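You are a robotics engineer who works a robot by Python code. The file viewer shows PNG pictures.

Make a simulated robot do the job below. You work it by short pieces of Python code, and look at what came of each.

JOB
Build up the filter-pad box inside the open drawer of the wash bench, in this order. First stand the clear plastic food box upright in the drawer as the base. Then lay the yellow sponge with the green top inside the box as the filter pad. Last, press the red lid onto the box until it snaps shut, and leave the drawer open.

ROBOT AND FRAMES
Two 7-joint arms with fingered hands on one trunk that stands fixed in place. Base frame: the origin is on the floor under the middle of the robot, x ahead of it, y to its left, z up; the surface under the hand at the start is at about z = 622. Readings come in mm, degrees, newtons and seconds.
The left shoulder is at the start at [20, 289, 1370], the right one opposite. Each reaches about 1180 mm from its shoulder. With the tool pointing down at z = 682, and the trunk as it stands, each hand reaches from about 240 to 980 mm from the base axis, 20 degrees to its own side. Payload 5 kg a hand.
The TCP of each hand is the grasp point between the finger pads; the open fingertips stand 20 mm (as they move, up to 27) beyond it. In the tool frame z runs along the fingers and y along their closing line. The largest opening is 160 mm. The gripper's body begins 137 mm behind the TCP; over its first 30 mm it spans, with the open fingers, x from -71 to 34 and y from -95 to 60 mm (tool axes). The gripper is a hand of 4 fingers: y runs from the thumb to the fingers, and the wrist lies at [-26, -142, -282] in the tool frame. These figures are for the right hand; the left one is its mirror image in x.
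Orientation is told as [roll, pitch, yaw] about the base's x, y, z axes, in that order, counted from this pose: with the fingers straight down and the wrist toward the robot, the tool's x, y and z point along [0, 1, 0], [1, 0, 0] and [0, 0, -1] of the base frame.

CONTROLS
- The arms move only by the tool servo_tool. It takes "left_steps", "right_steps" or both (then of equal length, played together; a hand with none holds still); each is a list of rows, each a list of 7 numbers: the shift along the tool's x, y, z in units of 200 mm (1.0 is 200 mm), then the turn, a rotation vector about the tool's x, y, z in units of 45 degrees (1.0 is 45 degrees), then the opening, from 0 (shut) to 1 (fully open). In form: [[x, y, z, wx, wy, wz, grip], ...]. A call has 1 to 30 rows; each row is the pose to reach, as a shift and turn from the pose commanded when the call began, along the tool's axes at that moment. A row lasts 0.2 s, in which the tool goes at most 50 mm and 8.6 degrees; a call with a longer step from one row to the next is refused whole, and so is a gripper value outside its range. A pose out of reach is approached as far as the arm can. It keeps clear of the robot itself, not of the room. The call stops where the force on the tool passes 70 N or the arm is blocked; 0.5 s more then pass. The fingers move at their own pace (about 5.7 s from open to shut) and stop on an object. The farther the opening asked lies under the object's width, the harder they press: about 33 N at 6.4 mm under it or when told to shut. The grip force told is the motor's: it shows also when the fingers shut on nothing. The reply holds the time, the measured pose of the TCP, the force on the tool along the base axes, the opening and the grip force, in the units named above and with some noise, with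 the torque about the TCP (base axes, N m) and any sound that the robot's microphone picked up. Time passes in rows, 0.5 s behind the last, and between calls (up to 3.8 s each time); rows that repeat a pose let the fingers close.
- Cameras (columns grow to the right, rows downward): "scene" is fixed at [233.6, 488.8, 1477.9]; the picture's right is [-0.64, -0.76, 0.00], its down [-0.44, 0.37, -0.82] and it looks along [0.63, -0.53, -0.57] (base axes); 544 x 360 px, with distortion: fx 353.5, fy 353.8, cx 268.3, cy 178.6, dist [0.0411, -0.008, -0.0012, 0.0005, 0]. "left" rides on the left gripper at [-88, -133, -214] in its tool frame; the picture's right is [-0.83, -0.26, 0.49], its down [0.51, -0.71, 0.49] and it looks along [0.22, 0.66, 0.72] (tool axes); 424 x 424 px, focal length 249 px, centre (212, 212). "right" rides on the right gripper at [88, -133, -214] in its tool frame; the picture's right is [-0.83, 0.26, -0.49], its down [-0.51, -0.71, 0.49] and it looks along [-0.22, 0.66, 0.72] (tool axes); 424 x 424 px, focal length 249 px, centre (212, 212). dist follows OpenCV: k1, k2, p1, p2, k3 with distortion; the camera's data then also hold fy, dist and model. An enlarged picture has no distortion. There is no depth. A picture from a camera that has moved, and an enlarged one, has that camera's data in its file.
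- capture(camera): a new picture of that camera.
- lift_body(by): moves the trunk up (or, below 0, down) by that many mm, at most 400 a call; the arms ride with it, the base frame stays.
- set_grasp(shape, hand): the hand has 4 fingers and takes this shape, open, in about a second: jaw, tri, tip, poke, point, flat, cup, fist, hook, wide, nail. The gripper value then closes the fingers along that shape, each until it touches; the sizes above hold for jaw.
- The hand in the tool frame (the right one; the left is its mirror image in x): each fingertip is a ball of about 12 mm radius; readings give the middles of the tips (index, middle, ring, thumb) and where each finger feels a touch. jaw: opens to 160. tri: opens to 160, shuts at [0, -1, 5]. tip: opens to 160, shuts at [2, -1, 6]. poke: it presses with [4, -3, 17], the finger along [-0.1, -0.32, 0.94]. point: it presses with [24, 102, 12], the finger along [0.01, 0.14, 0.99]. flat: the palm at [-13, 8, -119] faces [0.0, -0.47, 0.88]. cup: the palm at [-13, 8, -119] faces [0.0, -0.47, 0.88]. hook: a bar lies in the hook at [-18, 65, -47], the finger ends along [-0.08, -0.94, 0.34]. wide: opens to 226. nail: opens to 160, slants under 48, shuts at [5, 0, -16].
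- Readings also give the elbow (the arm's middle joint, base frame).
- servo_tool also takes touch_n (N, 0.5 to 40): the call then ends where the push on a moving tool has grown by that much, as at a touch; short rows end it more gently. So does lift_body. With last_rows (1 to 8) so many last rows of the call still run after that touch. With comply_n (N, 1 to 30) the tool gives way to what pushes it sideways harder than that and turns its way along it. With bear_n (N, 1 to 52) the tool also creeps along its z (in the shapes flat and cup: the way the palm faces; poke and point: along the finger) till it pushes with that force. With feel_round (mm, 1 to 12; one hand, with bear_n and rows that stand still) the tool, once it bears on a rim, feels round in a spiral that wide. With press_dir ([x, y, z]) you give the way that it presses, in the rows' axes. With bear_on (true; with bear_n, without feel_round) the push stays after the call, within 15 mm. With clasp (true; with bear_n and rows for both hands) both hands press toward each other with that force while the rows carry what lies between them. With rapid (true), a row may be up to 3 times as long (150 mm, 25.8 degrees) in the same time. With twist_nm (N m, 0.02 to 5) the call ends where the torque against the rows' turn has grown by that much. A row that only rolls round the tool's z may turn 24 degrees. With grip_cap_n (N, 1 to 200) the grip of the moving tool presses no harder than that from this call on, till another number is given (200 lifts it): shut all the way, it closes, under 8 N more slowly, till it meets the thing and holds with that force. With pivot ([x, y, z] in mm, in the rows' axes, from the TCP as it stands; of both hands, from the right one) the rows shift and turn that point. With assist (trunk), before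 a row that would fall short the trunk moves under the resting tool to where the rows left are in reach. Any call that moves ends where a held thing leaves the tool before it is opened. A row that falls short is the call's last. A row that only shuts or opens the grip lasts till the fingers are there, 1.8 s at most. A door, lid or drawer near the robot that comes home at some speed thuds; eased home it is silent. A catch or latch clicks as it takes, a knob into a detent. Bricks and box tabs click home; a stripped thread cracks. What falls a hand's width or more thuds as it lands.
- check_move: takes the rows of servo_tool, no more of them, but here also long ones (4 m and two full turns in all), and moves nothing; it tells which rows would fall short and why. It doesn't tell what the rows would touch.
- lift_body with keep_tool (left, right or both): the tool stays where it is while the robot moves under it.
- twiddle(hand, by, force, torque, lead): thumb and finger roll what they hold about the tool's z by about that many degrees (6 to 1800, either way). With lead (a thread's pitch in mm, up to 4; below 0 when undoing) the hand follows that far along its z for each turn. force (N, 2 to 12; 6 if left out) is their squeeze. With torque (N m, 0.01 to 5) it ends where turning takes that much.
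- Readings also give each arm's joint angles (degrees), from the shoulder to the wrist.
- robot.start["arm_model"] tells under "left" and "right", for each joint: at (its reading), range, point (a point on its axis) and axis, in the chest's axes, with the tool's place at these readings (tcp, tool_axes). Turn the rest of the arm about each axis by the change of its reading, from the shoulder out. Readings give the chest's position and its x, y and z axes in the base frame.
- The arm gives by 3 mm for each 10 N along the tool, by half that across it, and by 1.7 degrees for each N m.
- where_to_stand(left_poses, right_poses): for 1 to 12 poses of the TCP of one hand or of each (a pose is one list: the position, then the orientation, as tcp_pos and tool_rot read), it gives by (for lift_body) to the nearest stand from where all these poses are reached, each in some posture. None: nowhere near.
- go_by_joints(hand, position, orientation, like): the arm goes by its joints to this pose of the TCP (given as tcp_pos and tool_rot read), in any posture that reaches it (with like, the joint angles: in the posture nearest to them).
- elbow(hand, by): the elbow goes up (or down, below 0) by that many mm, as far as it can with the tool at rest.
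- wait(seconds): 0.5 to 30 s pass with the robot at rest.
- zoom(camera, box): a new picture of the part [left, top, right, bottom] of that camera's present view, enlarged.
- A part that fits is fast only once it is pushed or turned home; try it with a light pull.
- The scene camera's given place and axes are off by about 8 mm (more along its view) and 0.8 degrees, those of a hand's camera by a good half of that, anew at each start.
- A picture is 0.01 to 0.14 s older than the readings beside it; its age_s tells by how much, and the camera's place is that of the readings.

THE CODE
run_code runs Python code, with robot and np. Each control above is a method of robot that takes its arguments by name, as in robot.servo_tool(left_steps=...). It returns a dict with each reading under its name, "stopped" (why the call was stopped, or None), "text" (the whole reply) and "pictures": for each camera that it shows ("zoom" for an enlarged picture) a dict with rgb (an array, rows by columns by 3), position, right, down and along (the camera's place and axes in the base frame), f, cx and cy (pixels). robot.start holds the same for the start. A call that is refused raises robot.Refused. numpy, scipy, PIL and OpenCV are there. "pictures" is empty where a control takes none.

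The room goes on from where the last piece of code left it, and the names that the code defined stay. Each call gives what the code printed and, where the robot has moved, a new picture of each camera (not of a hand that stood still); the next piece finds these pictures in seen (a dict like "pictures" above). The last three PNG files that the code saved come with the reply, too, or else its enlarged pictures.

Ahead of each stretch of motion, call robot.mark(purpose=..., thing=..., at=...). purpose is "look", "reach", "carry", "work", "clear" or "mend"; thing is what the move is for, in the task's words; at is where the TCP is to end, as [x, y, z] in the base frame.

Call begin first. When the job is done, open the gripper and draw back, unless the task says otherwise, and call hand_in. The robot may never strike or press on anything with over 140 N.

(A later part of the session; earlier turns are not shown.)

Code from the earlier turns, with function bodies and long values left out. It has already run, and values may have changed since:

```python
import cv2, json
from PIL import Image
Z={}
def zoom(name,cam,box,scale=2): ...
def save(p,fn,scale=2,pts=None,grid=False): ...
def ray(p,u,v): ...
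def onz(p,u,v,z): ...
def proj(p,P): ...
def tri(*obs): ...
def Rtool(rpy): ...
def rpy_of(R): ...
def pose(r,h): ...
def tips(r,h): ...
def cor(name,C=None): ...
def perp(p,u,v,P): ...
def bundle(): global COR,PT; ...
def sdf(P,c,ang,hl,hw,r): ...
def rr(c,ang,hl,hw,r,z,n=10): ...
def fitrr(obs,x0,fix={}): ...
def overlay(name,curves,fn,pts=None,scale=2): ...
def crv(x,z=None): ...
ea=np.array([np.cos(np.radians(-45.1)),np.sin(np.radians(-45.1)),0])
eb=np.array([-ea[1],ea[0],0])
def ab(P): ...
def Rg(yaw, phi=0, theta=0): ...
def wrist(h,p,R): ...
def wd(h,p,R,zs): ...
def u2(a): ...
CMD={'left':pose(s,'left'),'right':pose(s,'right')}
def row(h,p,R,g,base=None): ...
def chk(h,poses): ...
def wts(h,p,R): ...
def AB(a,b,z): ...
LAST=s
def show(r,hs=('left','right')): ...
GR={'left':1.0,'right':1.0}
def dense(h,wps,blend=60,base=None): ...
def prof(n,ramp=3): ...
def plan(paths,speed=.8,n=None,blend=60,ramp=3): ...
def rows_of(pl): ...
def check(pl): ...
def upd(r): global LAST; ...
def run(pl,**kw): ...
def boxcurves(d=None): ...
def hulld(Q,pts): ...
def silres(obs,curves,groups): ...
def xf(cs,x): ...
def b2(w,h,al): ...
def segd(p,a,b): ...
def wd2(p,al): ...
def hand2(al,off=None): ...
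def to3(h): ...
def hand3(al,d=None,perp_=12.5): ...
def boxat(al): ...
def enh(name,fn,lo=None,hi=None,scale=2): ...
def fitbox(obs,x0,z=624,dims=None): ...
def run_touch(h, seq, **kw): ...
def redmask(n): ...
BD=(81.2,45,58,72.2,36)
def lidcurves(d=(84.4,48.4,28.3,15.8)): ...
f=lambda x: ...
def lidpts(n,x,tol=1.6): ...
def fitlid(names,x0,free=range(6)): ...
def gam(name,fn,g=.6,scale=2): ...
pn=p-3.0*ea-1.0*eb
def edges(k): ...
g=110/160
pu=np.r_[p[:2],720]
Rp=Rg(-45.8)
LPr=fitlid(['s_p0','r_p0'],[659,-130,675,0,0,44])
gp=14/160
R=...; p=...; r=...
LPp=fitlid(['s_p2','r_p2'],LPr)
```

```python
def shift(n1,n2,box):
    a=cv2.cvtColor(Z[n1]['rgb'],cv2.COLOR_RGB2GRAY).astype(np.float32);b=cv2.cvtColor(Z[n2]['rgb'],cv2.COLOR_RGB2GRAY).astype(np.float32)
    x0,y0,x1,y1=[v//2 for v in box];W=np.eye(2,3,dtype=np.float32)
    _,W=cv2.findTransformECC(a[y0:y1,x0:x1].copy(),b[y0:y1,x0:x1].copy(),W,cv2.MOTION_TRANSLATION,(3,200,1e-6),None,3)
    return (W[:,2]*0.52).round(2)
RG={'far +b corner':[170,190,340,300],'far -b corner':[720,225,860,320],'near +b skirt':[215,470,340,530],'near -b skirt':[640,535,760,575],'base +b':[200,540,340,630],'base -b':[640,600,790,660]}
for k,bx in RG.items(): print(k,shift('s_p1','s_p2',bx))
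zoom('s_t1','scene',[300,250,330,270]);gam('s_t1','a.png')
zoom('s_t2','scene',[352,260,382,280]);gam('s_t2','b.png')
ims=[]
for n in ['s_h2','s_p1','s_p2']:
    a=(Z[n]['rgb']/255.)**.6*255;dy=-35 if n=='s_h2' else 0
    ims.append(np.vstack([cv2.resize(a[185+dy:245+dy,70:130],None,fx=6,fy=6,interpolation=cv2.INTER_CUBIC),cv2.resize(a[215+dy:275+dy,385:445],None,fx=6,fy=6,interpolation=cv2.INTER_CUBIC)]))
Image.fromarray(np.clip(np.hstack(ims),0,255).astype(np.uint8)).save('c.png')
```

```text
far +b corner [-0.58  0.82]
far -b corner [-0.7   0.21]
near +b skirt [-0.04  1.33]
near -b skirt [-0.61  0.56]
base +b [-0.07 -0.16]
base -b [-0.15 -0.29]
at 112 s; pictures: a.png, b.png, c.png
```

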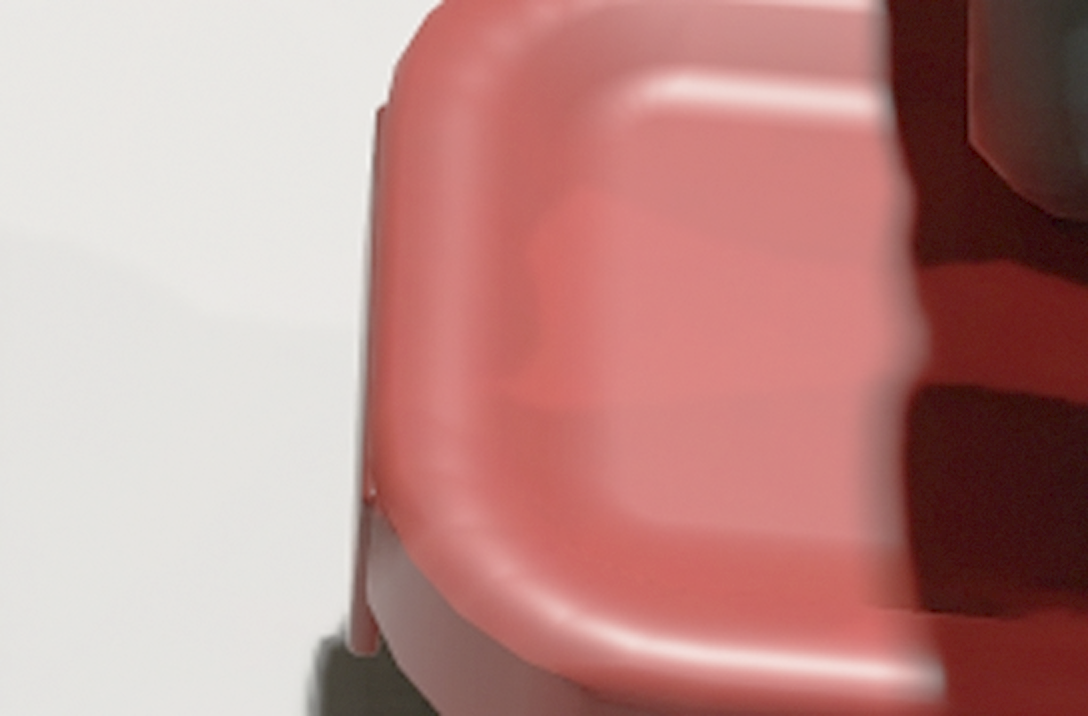

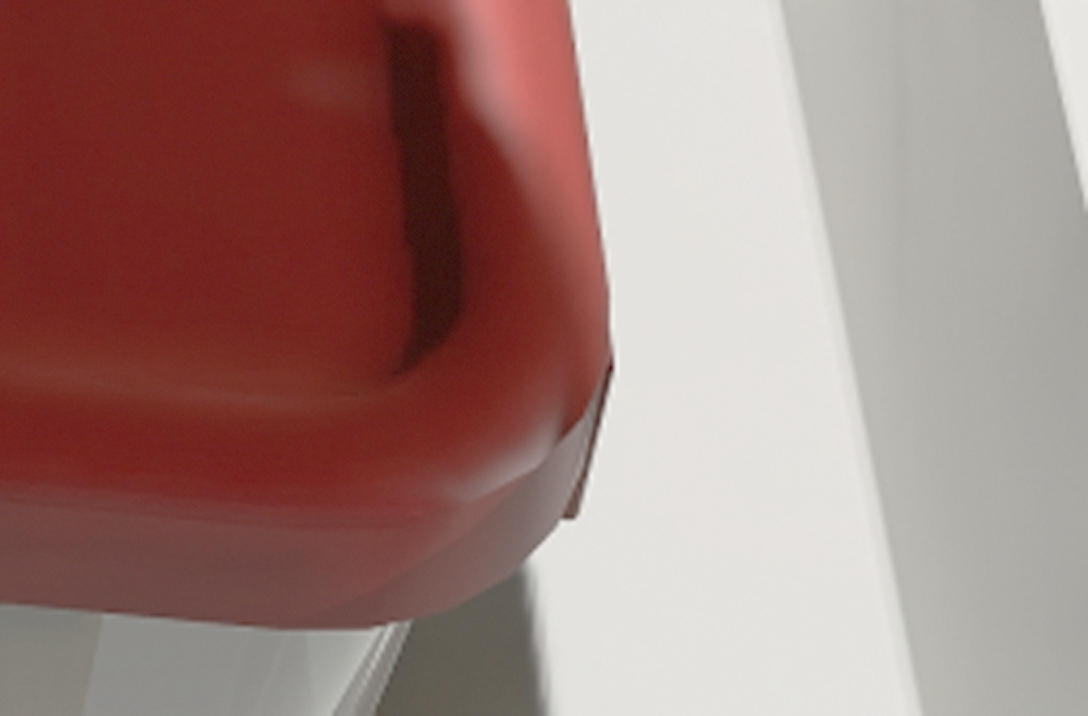

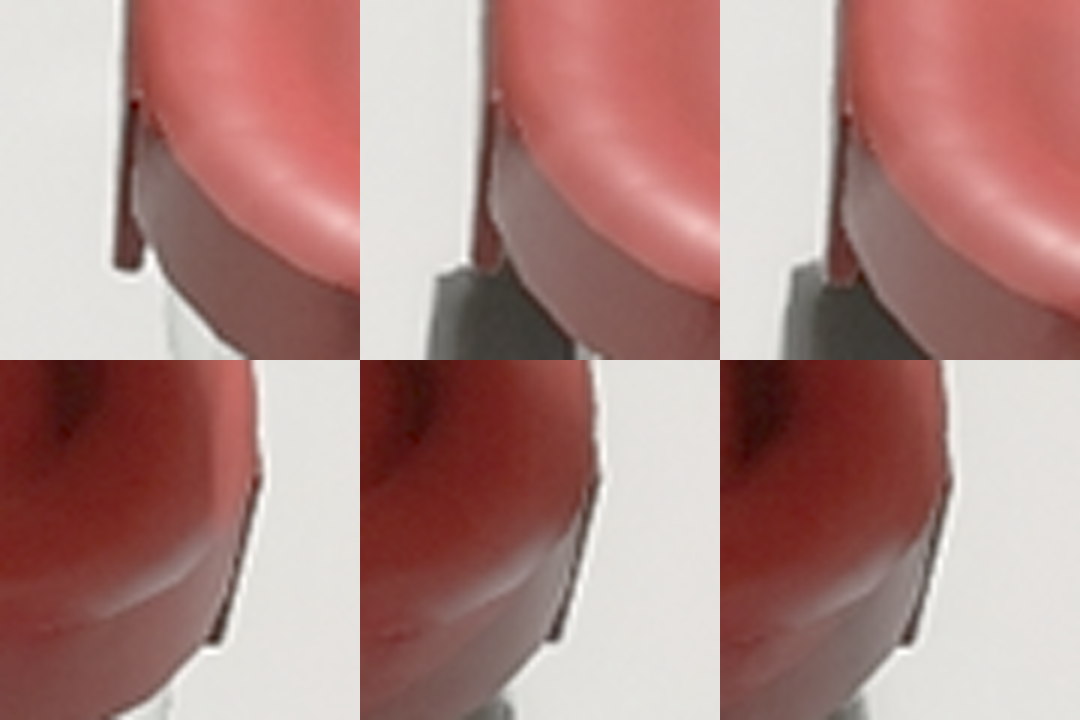

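```python
robot.mark(purpose='work',thing='red lid, checked with a light pull',at=[659,-131,690])
p,R=CMD['right'];g=110/160
seq=[(p+[0,0,dz],R,gg) for dz,gg in [(4,GR['right']),(10,GR['right']),(16,GR['right']),(20,g),(21,g),(21,g+.001),(21,g+.002)]]
r=run({'right':seq})
```

```text
right err [ -2.1  -1.9 -16.9] [-0.92 -0.06  0.01]
t 114.2 stopped: None
right {'tcp_pos': [659.8, -130.4, 709.5], 'tool_rot': [-0.1, 0.2, -45.9], 'force': [-0.7, -0.2, -0.6], 'mean force': [-0.02, -0.22, -0.39], 'moment': [-0.01, 0.01, 0.0], 'width': 109.9, 'grip_force': 0.2, 'shape': 'tri', 'fingertips': [[14.9, 66.9, 6.1], [-16.1, 67.7, 6.1], [-44.6, -11.4, -86.9], [-0.1, -68.9, 4.8]], 'joint angles': [111.5, -9.4, 22.6, 98.1, -99.2, -49.4, 152.9], 'elbow': [440.0, -205.4, 1369.8], "joints allow a turn about the tool's z of": [110.0, -240.0]}
trunk travel left (down, up) [-242.0, 448.0]
chest position [10.2, 4.1, 1238.6]
at 114 s; pictures: scene, right
```

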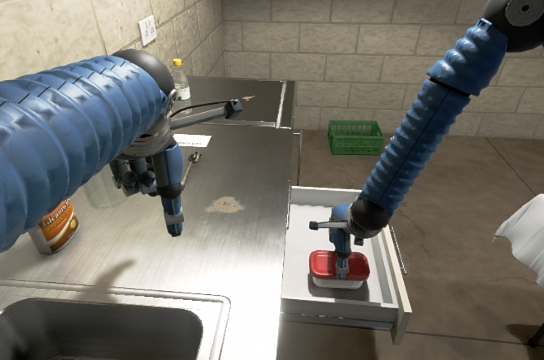

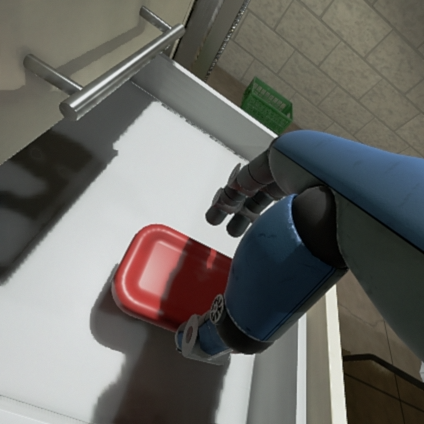

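```python
zoom('s_q0','scene',[294,232,390,296]);zoom('r_q0','right',[90,190,270,370])
x0=LPp.copy();x0[:3]+=-13*ea
best=None
for da in (-8,-4,0,4):
    for dyaw in (-4,0,4):
        x=x0.copy();x[:3]+=da*ea;x[5]+=dyaw;n_=len(lidpts('s_q0',x,1.5))+len(lidpts('r_q0',x,1.5))
        if best is None or n_>best[0]: best=(n_,x)
LQ=fitlid(['s_q0','r_q0'],best[1],free=[0,1,5]);LQ2=fitlid(['s_q0','r_q0'],LQ)
cs4=xf(boxcurves(BD),[LQ[0],LQ[1],624,0,0,LQ[5]])
overlay('s_q0',xf(lidcurves(),LQ)+cs4[3:],'a.png');overlay('r_q0',xf(lidcurves(),LQ)+cs4[3:],'b.png')
```

```text
lid [545.5 374.5 671.8] [ 0.47  0.49 47.61] rms 0.46 [238, 222]
lid [543.6 374.5 673.6] [-1.22 -0.86 48.55] rms 0.32 [235, 222]
at 114 s; pictures: a.png, b.png
```

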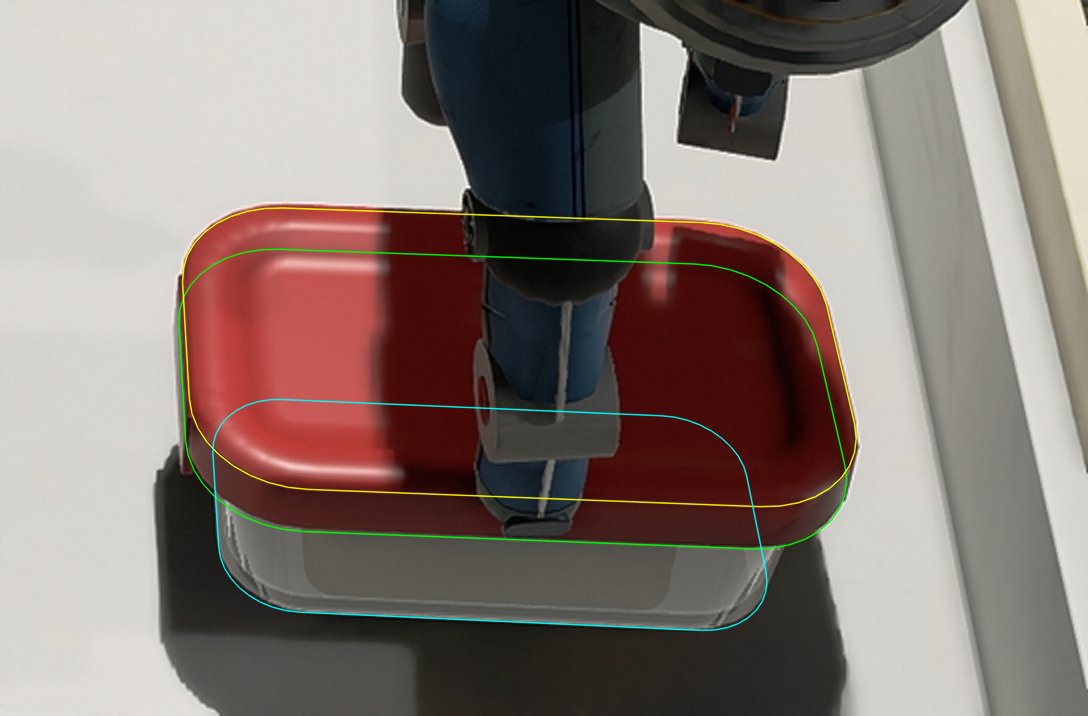

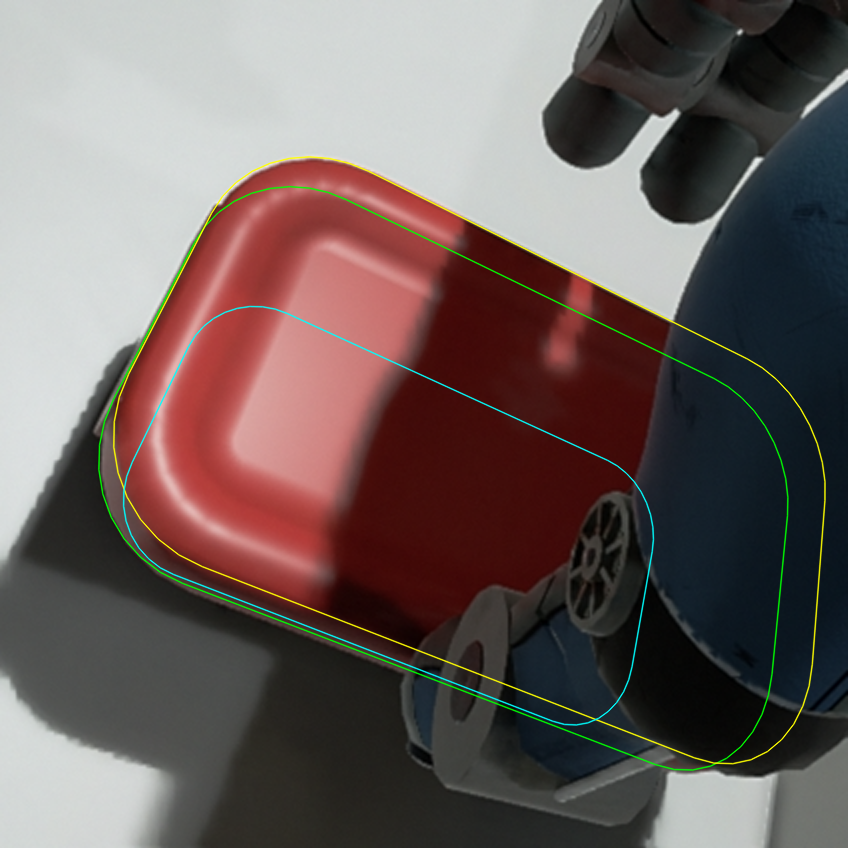

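```python
pm,Rm=pose(LAST,'right');CMD['right']=(pm-[1.5,1.5,0],Rg(-45.8))
Rq=Rg(-42);pq=AB(545.5,374.5,0)-[1.5,1.5,0];g=116/160
r=run(plan({'right':[(pq+[0,0,711],Rq,g),(pq+[0,0,684.5],Rq,g)]},n=8,blend=6),touch_n=4)
if not r['stopped']:
    p,R=CMD['right']
    r=run({'right':[(p,R,0),(p,R,0),(p,R,0)]},grip_cap_n=14)
    zoom('s_q1','scene',[294,232,390,296]);zoom('r_q1','right',[90,190,270,370])
    r=run({'right':[(p+[0,0,dz],R,0) for dz in (2,5,8,9,9,9)]})
    zoom('s_q2','scene',[294,232,390,296]);zoom('r_q2','right',[90,190,270,370])
    RG={'far +b corner':[170,180,340,300],'far -b corner':[720,200,860,320],'base +b':[205,540,340,630],'base -b':[640,580,790,650]}
    for k,bx in RG.items():
        try: print(k,shift('s_q1','s_q2',bx))
        except Exception as e: print(k,'no fit')
    overlay('s_q1',cs4[3:],'a.png');overlay('s_q2',cs4[3:],'b.png')
```

```text
right err [1.2 2.5 1.6] [ 0.13  0.15 -0.2 ]
t 116.5 stopped: None
right {'tcp_pos': [650.0, -121.1, 686.1], 'tool_rot': [0.0, 0.2, -42.2], 'force': [0.4, 1.0, -0.7], 'moment': [0.03, 0.05, 0.0], 'width': 114.8, 'grip_force': 0.0, 'shape': 'tri', 'fingertips': [[15.1, 69.2, 6.3], [-16.2, 70.0, 5.9], [-44.6, -11.4, -86.9], [0.2, -70.9, 4.9]], 'joint angles': [108.0, -7.7, 24.5, 98.3, -106.0, -51.8, 154.3], 'elbow': [447.8, -214.9, 1348.9], "joints allow a turn about the tool's z of": [110.0, -240.0]}
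trunk travel left (down, up) [-242.0, 448.0]
chest position [10.4, 4.0, 1238.5]
right err [1.  2.5 1.4] [ 0.28  0.16 -0.3 ]
t 118.7 stopped: None
right {'tcp_pos': [649.8, -121.1, 685.9], 'tool_rot': [0.1, 0.3, -42.3], 'force': [1.1, 0.0, -0.2], 'mean force': [-0.25, 0.18, -0.08], 'moment': [-0.01, 0.02, 0.0], 'width': 91.4, 'grip_force': 13.7, 'shape': 'tri', 'fingertips': [[15.0, 58.4, 6.5], [-15.3, 58.0, 5.8], [-44.6, -8.9, -102.8], [-0.1, -59.5, 4.9]], 'touch': [[15.2, 48.4, 6.4], [-14.4, 47.9, 5.7], None, [0.0, -49.1, 4.3]], 'joint angles': [108.0, -7.6, 24.4, 98.4, -106.2, -51.7, 154.5], 'elbow': [448.5, -216.5, 1345.3], "joints allow a turn about the tool's z of": [110.0, -240.0]}
trunk travel left (down, up) [-242.0, 448.0]
chest position [10.3, 4.1, 1238.6]
right err [1.1 2.2 0.2] [ 0.28  0.16 -0.3 ]
t 120.1 stopped: None
right {'tcp_pos': [649.9, -121.4, 693.7], 'tool_rot': [0.1, 0.3, -42.3], 'force': [-0.2, 0.0, -1.1], 'mean force': [-0.18, -0.23, -1.05], 'moment': [-0.05, 0.03, -0.01], 'width': 91.3, 'grip_force': 13.7, 'shape': 'tri', 'fingertips': [[15.0, 58.4, 6.5], [-15.3, 58.0, 5.8], [-45.5, -6.9, -103.3], [-0.1, -59.5, 4.9]], 'touch': [[15.6, 47.7, 6.8], [-15.2, 48.3, 6.2], None, [0.2, -49.3, 3.9]], 'joint angles': [109.0, -7.5, 24.7, 99.1, -105.6, -51.7, 154.2], 'elbow': [447.1, -215.5, 1353.6], "joints allow a turn about the tool's z of": [120.0, -240.0]}
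trunk travel left (down, up) [-242.0, 448.0]
chest position [10.3, 4.1, 1238.5]
far +b corner [ 0.71 -3.87]
far -b corner [ 1.49 -4.78]
base +b [ 1.14 -3.56]
base -b [ 1.8  -4.24]
at 120 s; pictures: scene, right, a.png, b.png
```

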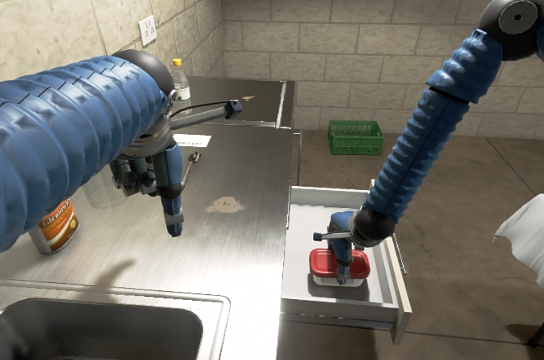

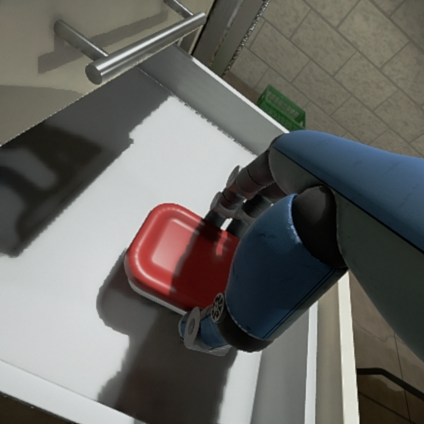

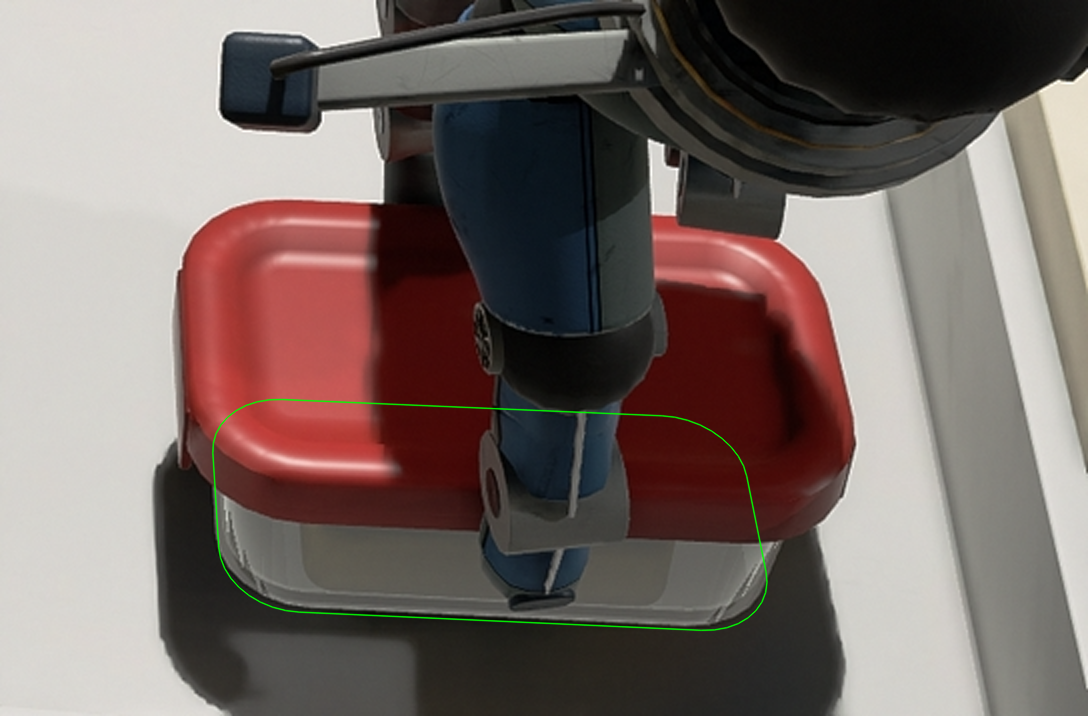

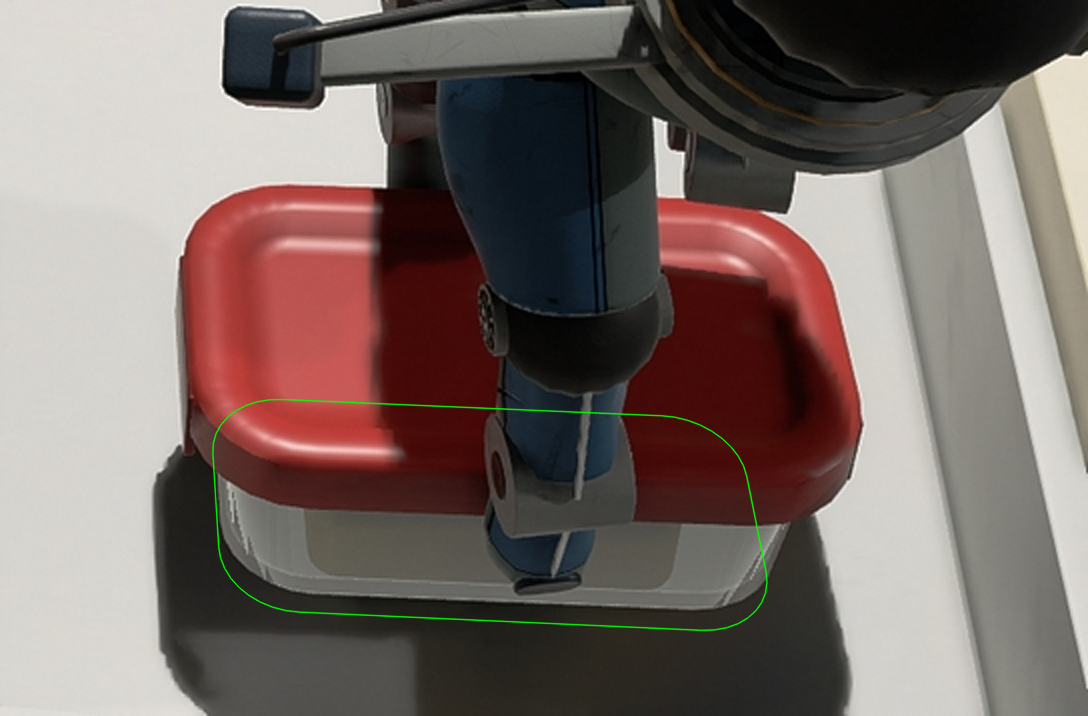

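```python
p,R=CMD['right']
robot.mark(purpose='carry',thing='closed box, back on the drawer floor',at=[650,-121,685])
r=run_touch('right',[(p-[0,0,dz],R,0) for dz in (2,4,6,7.5,9,10)],touch_n=3)
pe=np.array([655,-300,960.])
robot.mark(purpose='clear',thing='closed filter-pad box',at=list(map(float,pe)))
p,R=CMD['right']
r=run({'right':[(p,R,.78)]})
if r['right_width']>112:
    pl=plan({'right':[(p+[0,0,130],R,.9),(pe,Rg(-20),1)]},speed=.7,blend=60)
    pl['left']=[(*CMD['left'],1.)]*len(pl['right'])
    if check(pl): r=run(pl)
save(zoom('s_f1','scene',[220,165,490,345]),'a.png')
save(zoom('s_f2','scene',[294,232,390,296]),'b.png')
save(zoom('s_f3','scene',[0,0,544,360]),'c.png')
```

```text
right err [1.7 1.5 1.7] [ 0.28  0.16 -0.3 ]
t 121.6 stopped: None
right {'tcp_pos': [650.5, -122.1, 685.2], 'tool_rot': [0.1, 0.3, -42.3], 'force': [-0.7, -0.4, 1.1], 'moment': [0.04, -0.02, -0.02], 'width': 91.3, 'grip_force': 14.0, 'shape': 'tri', 'fingertips': [[15.0, 58.4, 6.5], [-15.3, 58.0, 5.8], [-45.5, -6.9, -103.3], [-0.1, -59.5, 4.9]], 'touch': [[14.5, 48.5, 7.3], [-15.4, 48.6, 6.3], None, [-0.2, -48.4, 4.0]], 'joint angles': [108.0, -7.9, 24.3, 98.3, -106.0, -51.6, 154.5], 'elbow': [451.7, -214.2, 1348.0], "joints allow a turn about the tool's z of": [110.0, -240.0]}
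trunk travel left (down, up) [-242.0, 448.0]
chest position [10.1, 4.2, 1238.6]
right err [1.4 2.5 1.1] [ 0.28  0.16 -0.3 ]
t 123.0 stopped: None
right {'tcp_pos': [650.2, -121.1, 684.6], 'tool_rot': [0.1, 0.3, -42.3], 'force': [-0.3, 0.2, 0.2], 'mean force': [-0.14, -0.37, 0.91], 'moment': [0.03, -0.01, -0.04], 'width': 125.6, 'grip_force': 0.0, 'shape': 'tri', 'fingertips': [[15.1, 73.6, 6.7], [-15.0, 75.1, 5.8], [-44.5, -10.5, -87.9], [0.0, -77.0, 5.0]], 'joint angles': [107.9, -7.9, 24.3, 98.2, -106.0, -51.5, 154.5], 'elbow': [450.5, -211.6, 1346.9], "joints allow a turn about the tool's z of": [110.0, -240.0]}
trunk travel left (down, up) [-242.0, 448.0]
chest position [10.3, 4.1, 1238.6]
{'right': 13, 'left': 13} every row is in reach
left fingertips at the last pose, as now bent (base frame): [[833.0, 301.0, 1043.0], [765.0, 325.0, 1124.0], [764.0, 356.0, 1137.0], [704.0, 319.0, 1045.0]]
right fingertips at the last pose, as now bent (base frame): [[731.0, -311.0, 953.0], [721.0, -339.0, 954.0], [630.0, -339.0, 1048.0], [584.0, -273.0, 955.0]]
right err [1.2 0.9 1. ] [ 0.03  0.09 -0.  ]
left err [-2.  -0.6 -1. ] [ 0.11  0.09 -0.1 ]
t 126.2 stopped: None
right {'tcp_pos': [656.2, -299.1, 961.0], 'tool_rot': [0.0, 0.1, -20.0], 'force': [-0.6, 0.5, 0.0], 'moment': [0.0, 0.0, 0.0], 'width': 156.2, 'grip_force': 0.0, 'shape': 'tri', 'fingertips': [[15.7, 91.0, 5.2], [-14.9, 92.7, 6.5], [-44.5, -11.4, -87.2], [0.3, -92.8, 2.7]], 'joint angles': [145.0, 19.0, 14.7, 121.1, -112.4, -34.4, 118.5], 'elbow': [289.7, -423.8, 1569.0], "joints allow a turn about the tool's z of": [180.0, -220.0]}
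left {'tcp_pos': [768.0, 309.4, 1049.0], 'tool_rot': [0.1, 0.1, -8.1], 'force': [0.2, 0.3, -0.5], 'moment': [-0.02, -0.06, -0.01], 'width': 143.7, 'grip_force': 0.1, 'shape': 'tip', 'fingertips': [[-0.6, 91.3, 3.9], [15.0, -5.9, -74.2], [45.2, -11.2, -86.2], [-0.3, -92.9, 3.0]], 'joint angles': [120.8, 49.3, 59.9, 98.7, -97.4, -52.6, 45.3], 'elbow': [298.5, 607.7, 1385.5], "joints allow a turn about the tool's z of": [110.0, -140.0]}
trunk travel left (down, up) [-242.0, 448.0]
chest position [9.9, 1.3, 1240.5]
at 127 s; pictures: scene, right, left, a.png, b.png, c.png
```

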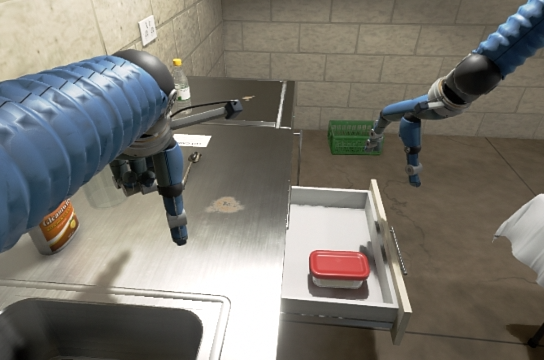

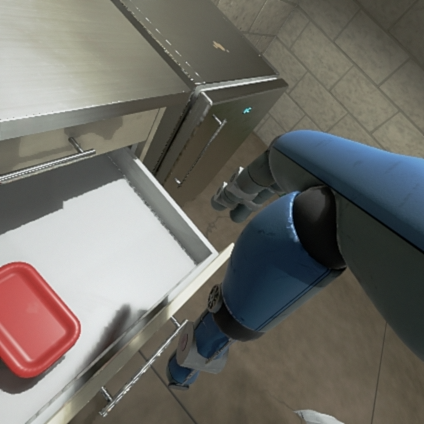

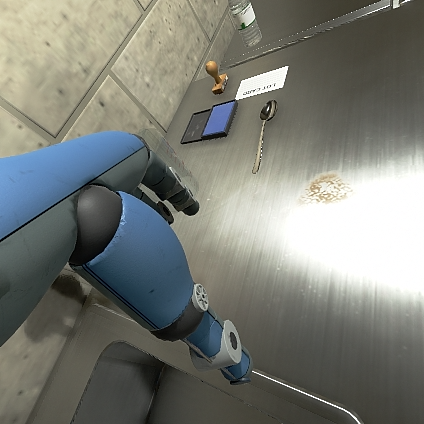

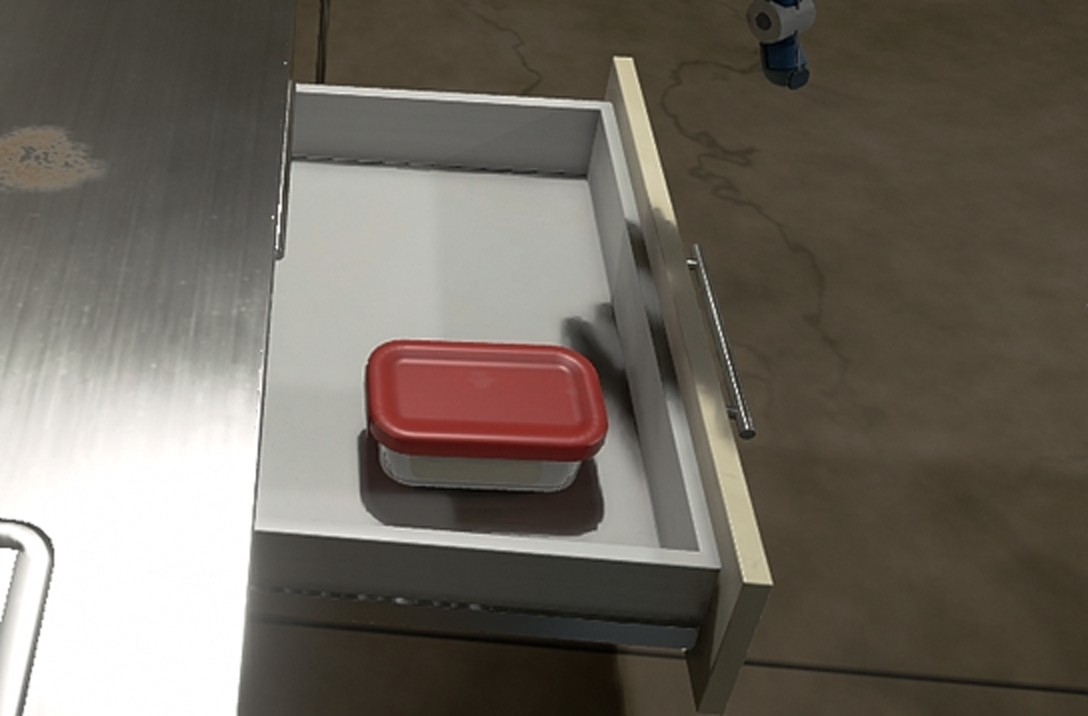

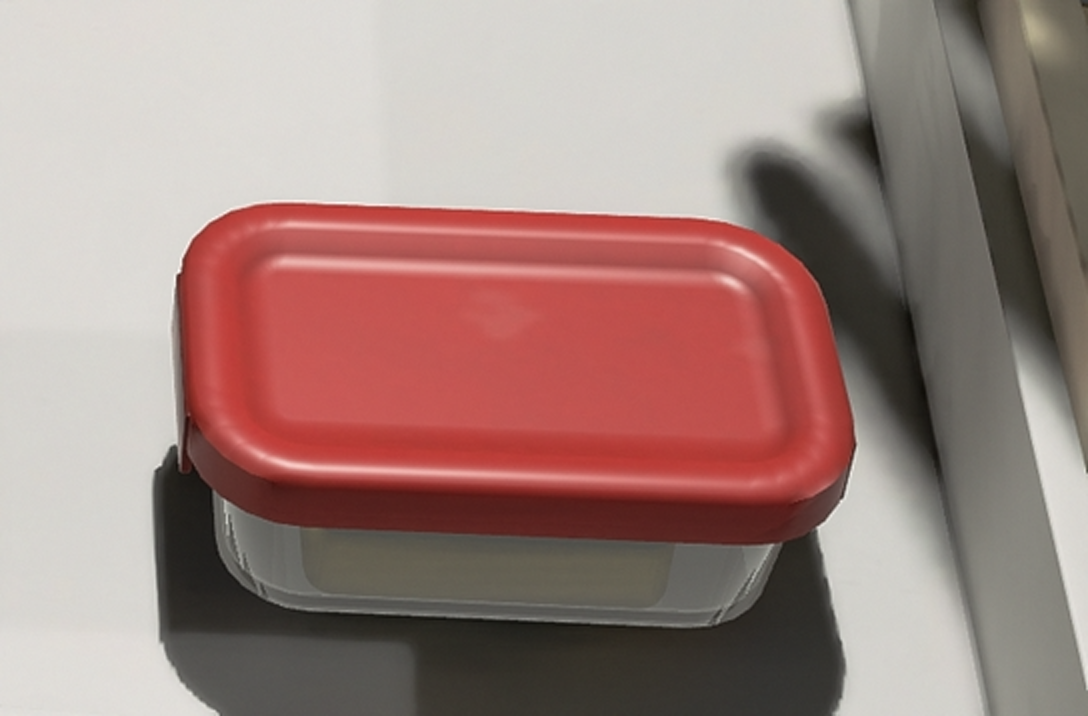

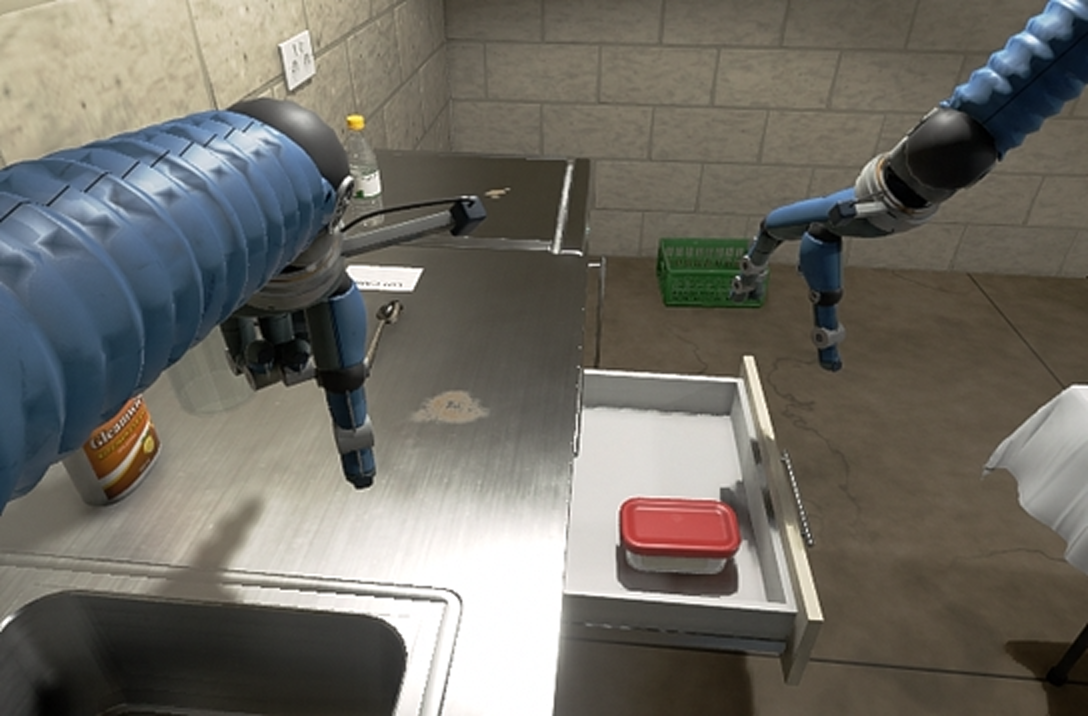

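Request:
hand_in()

```text
Handed in.
```

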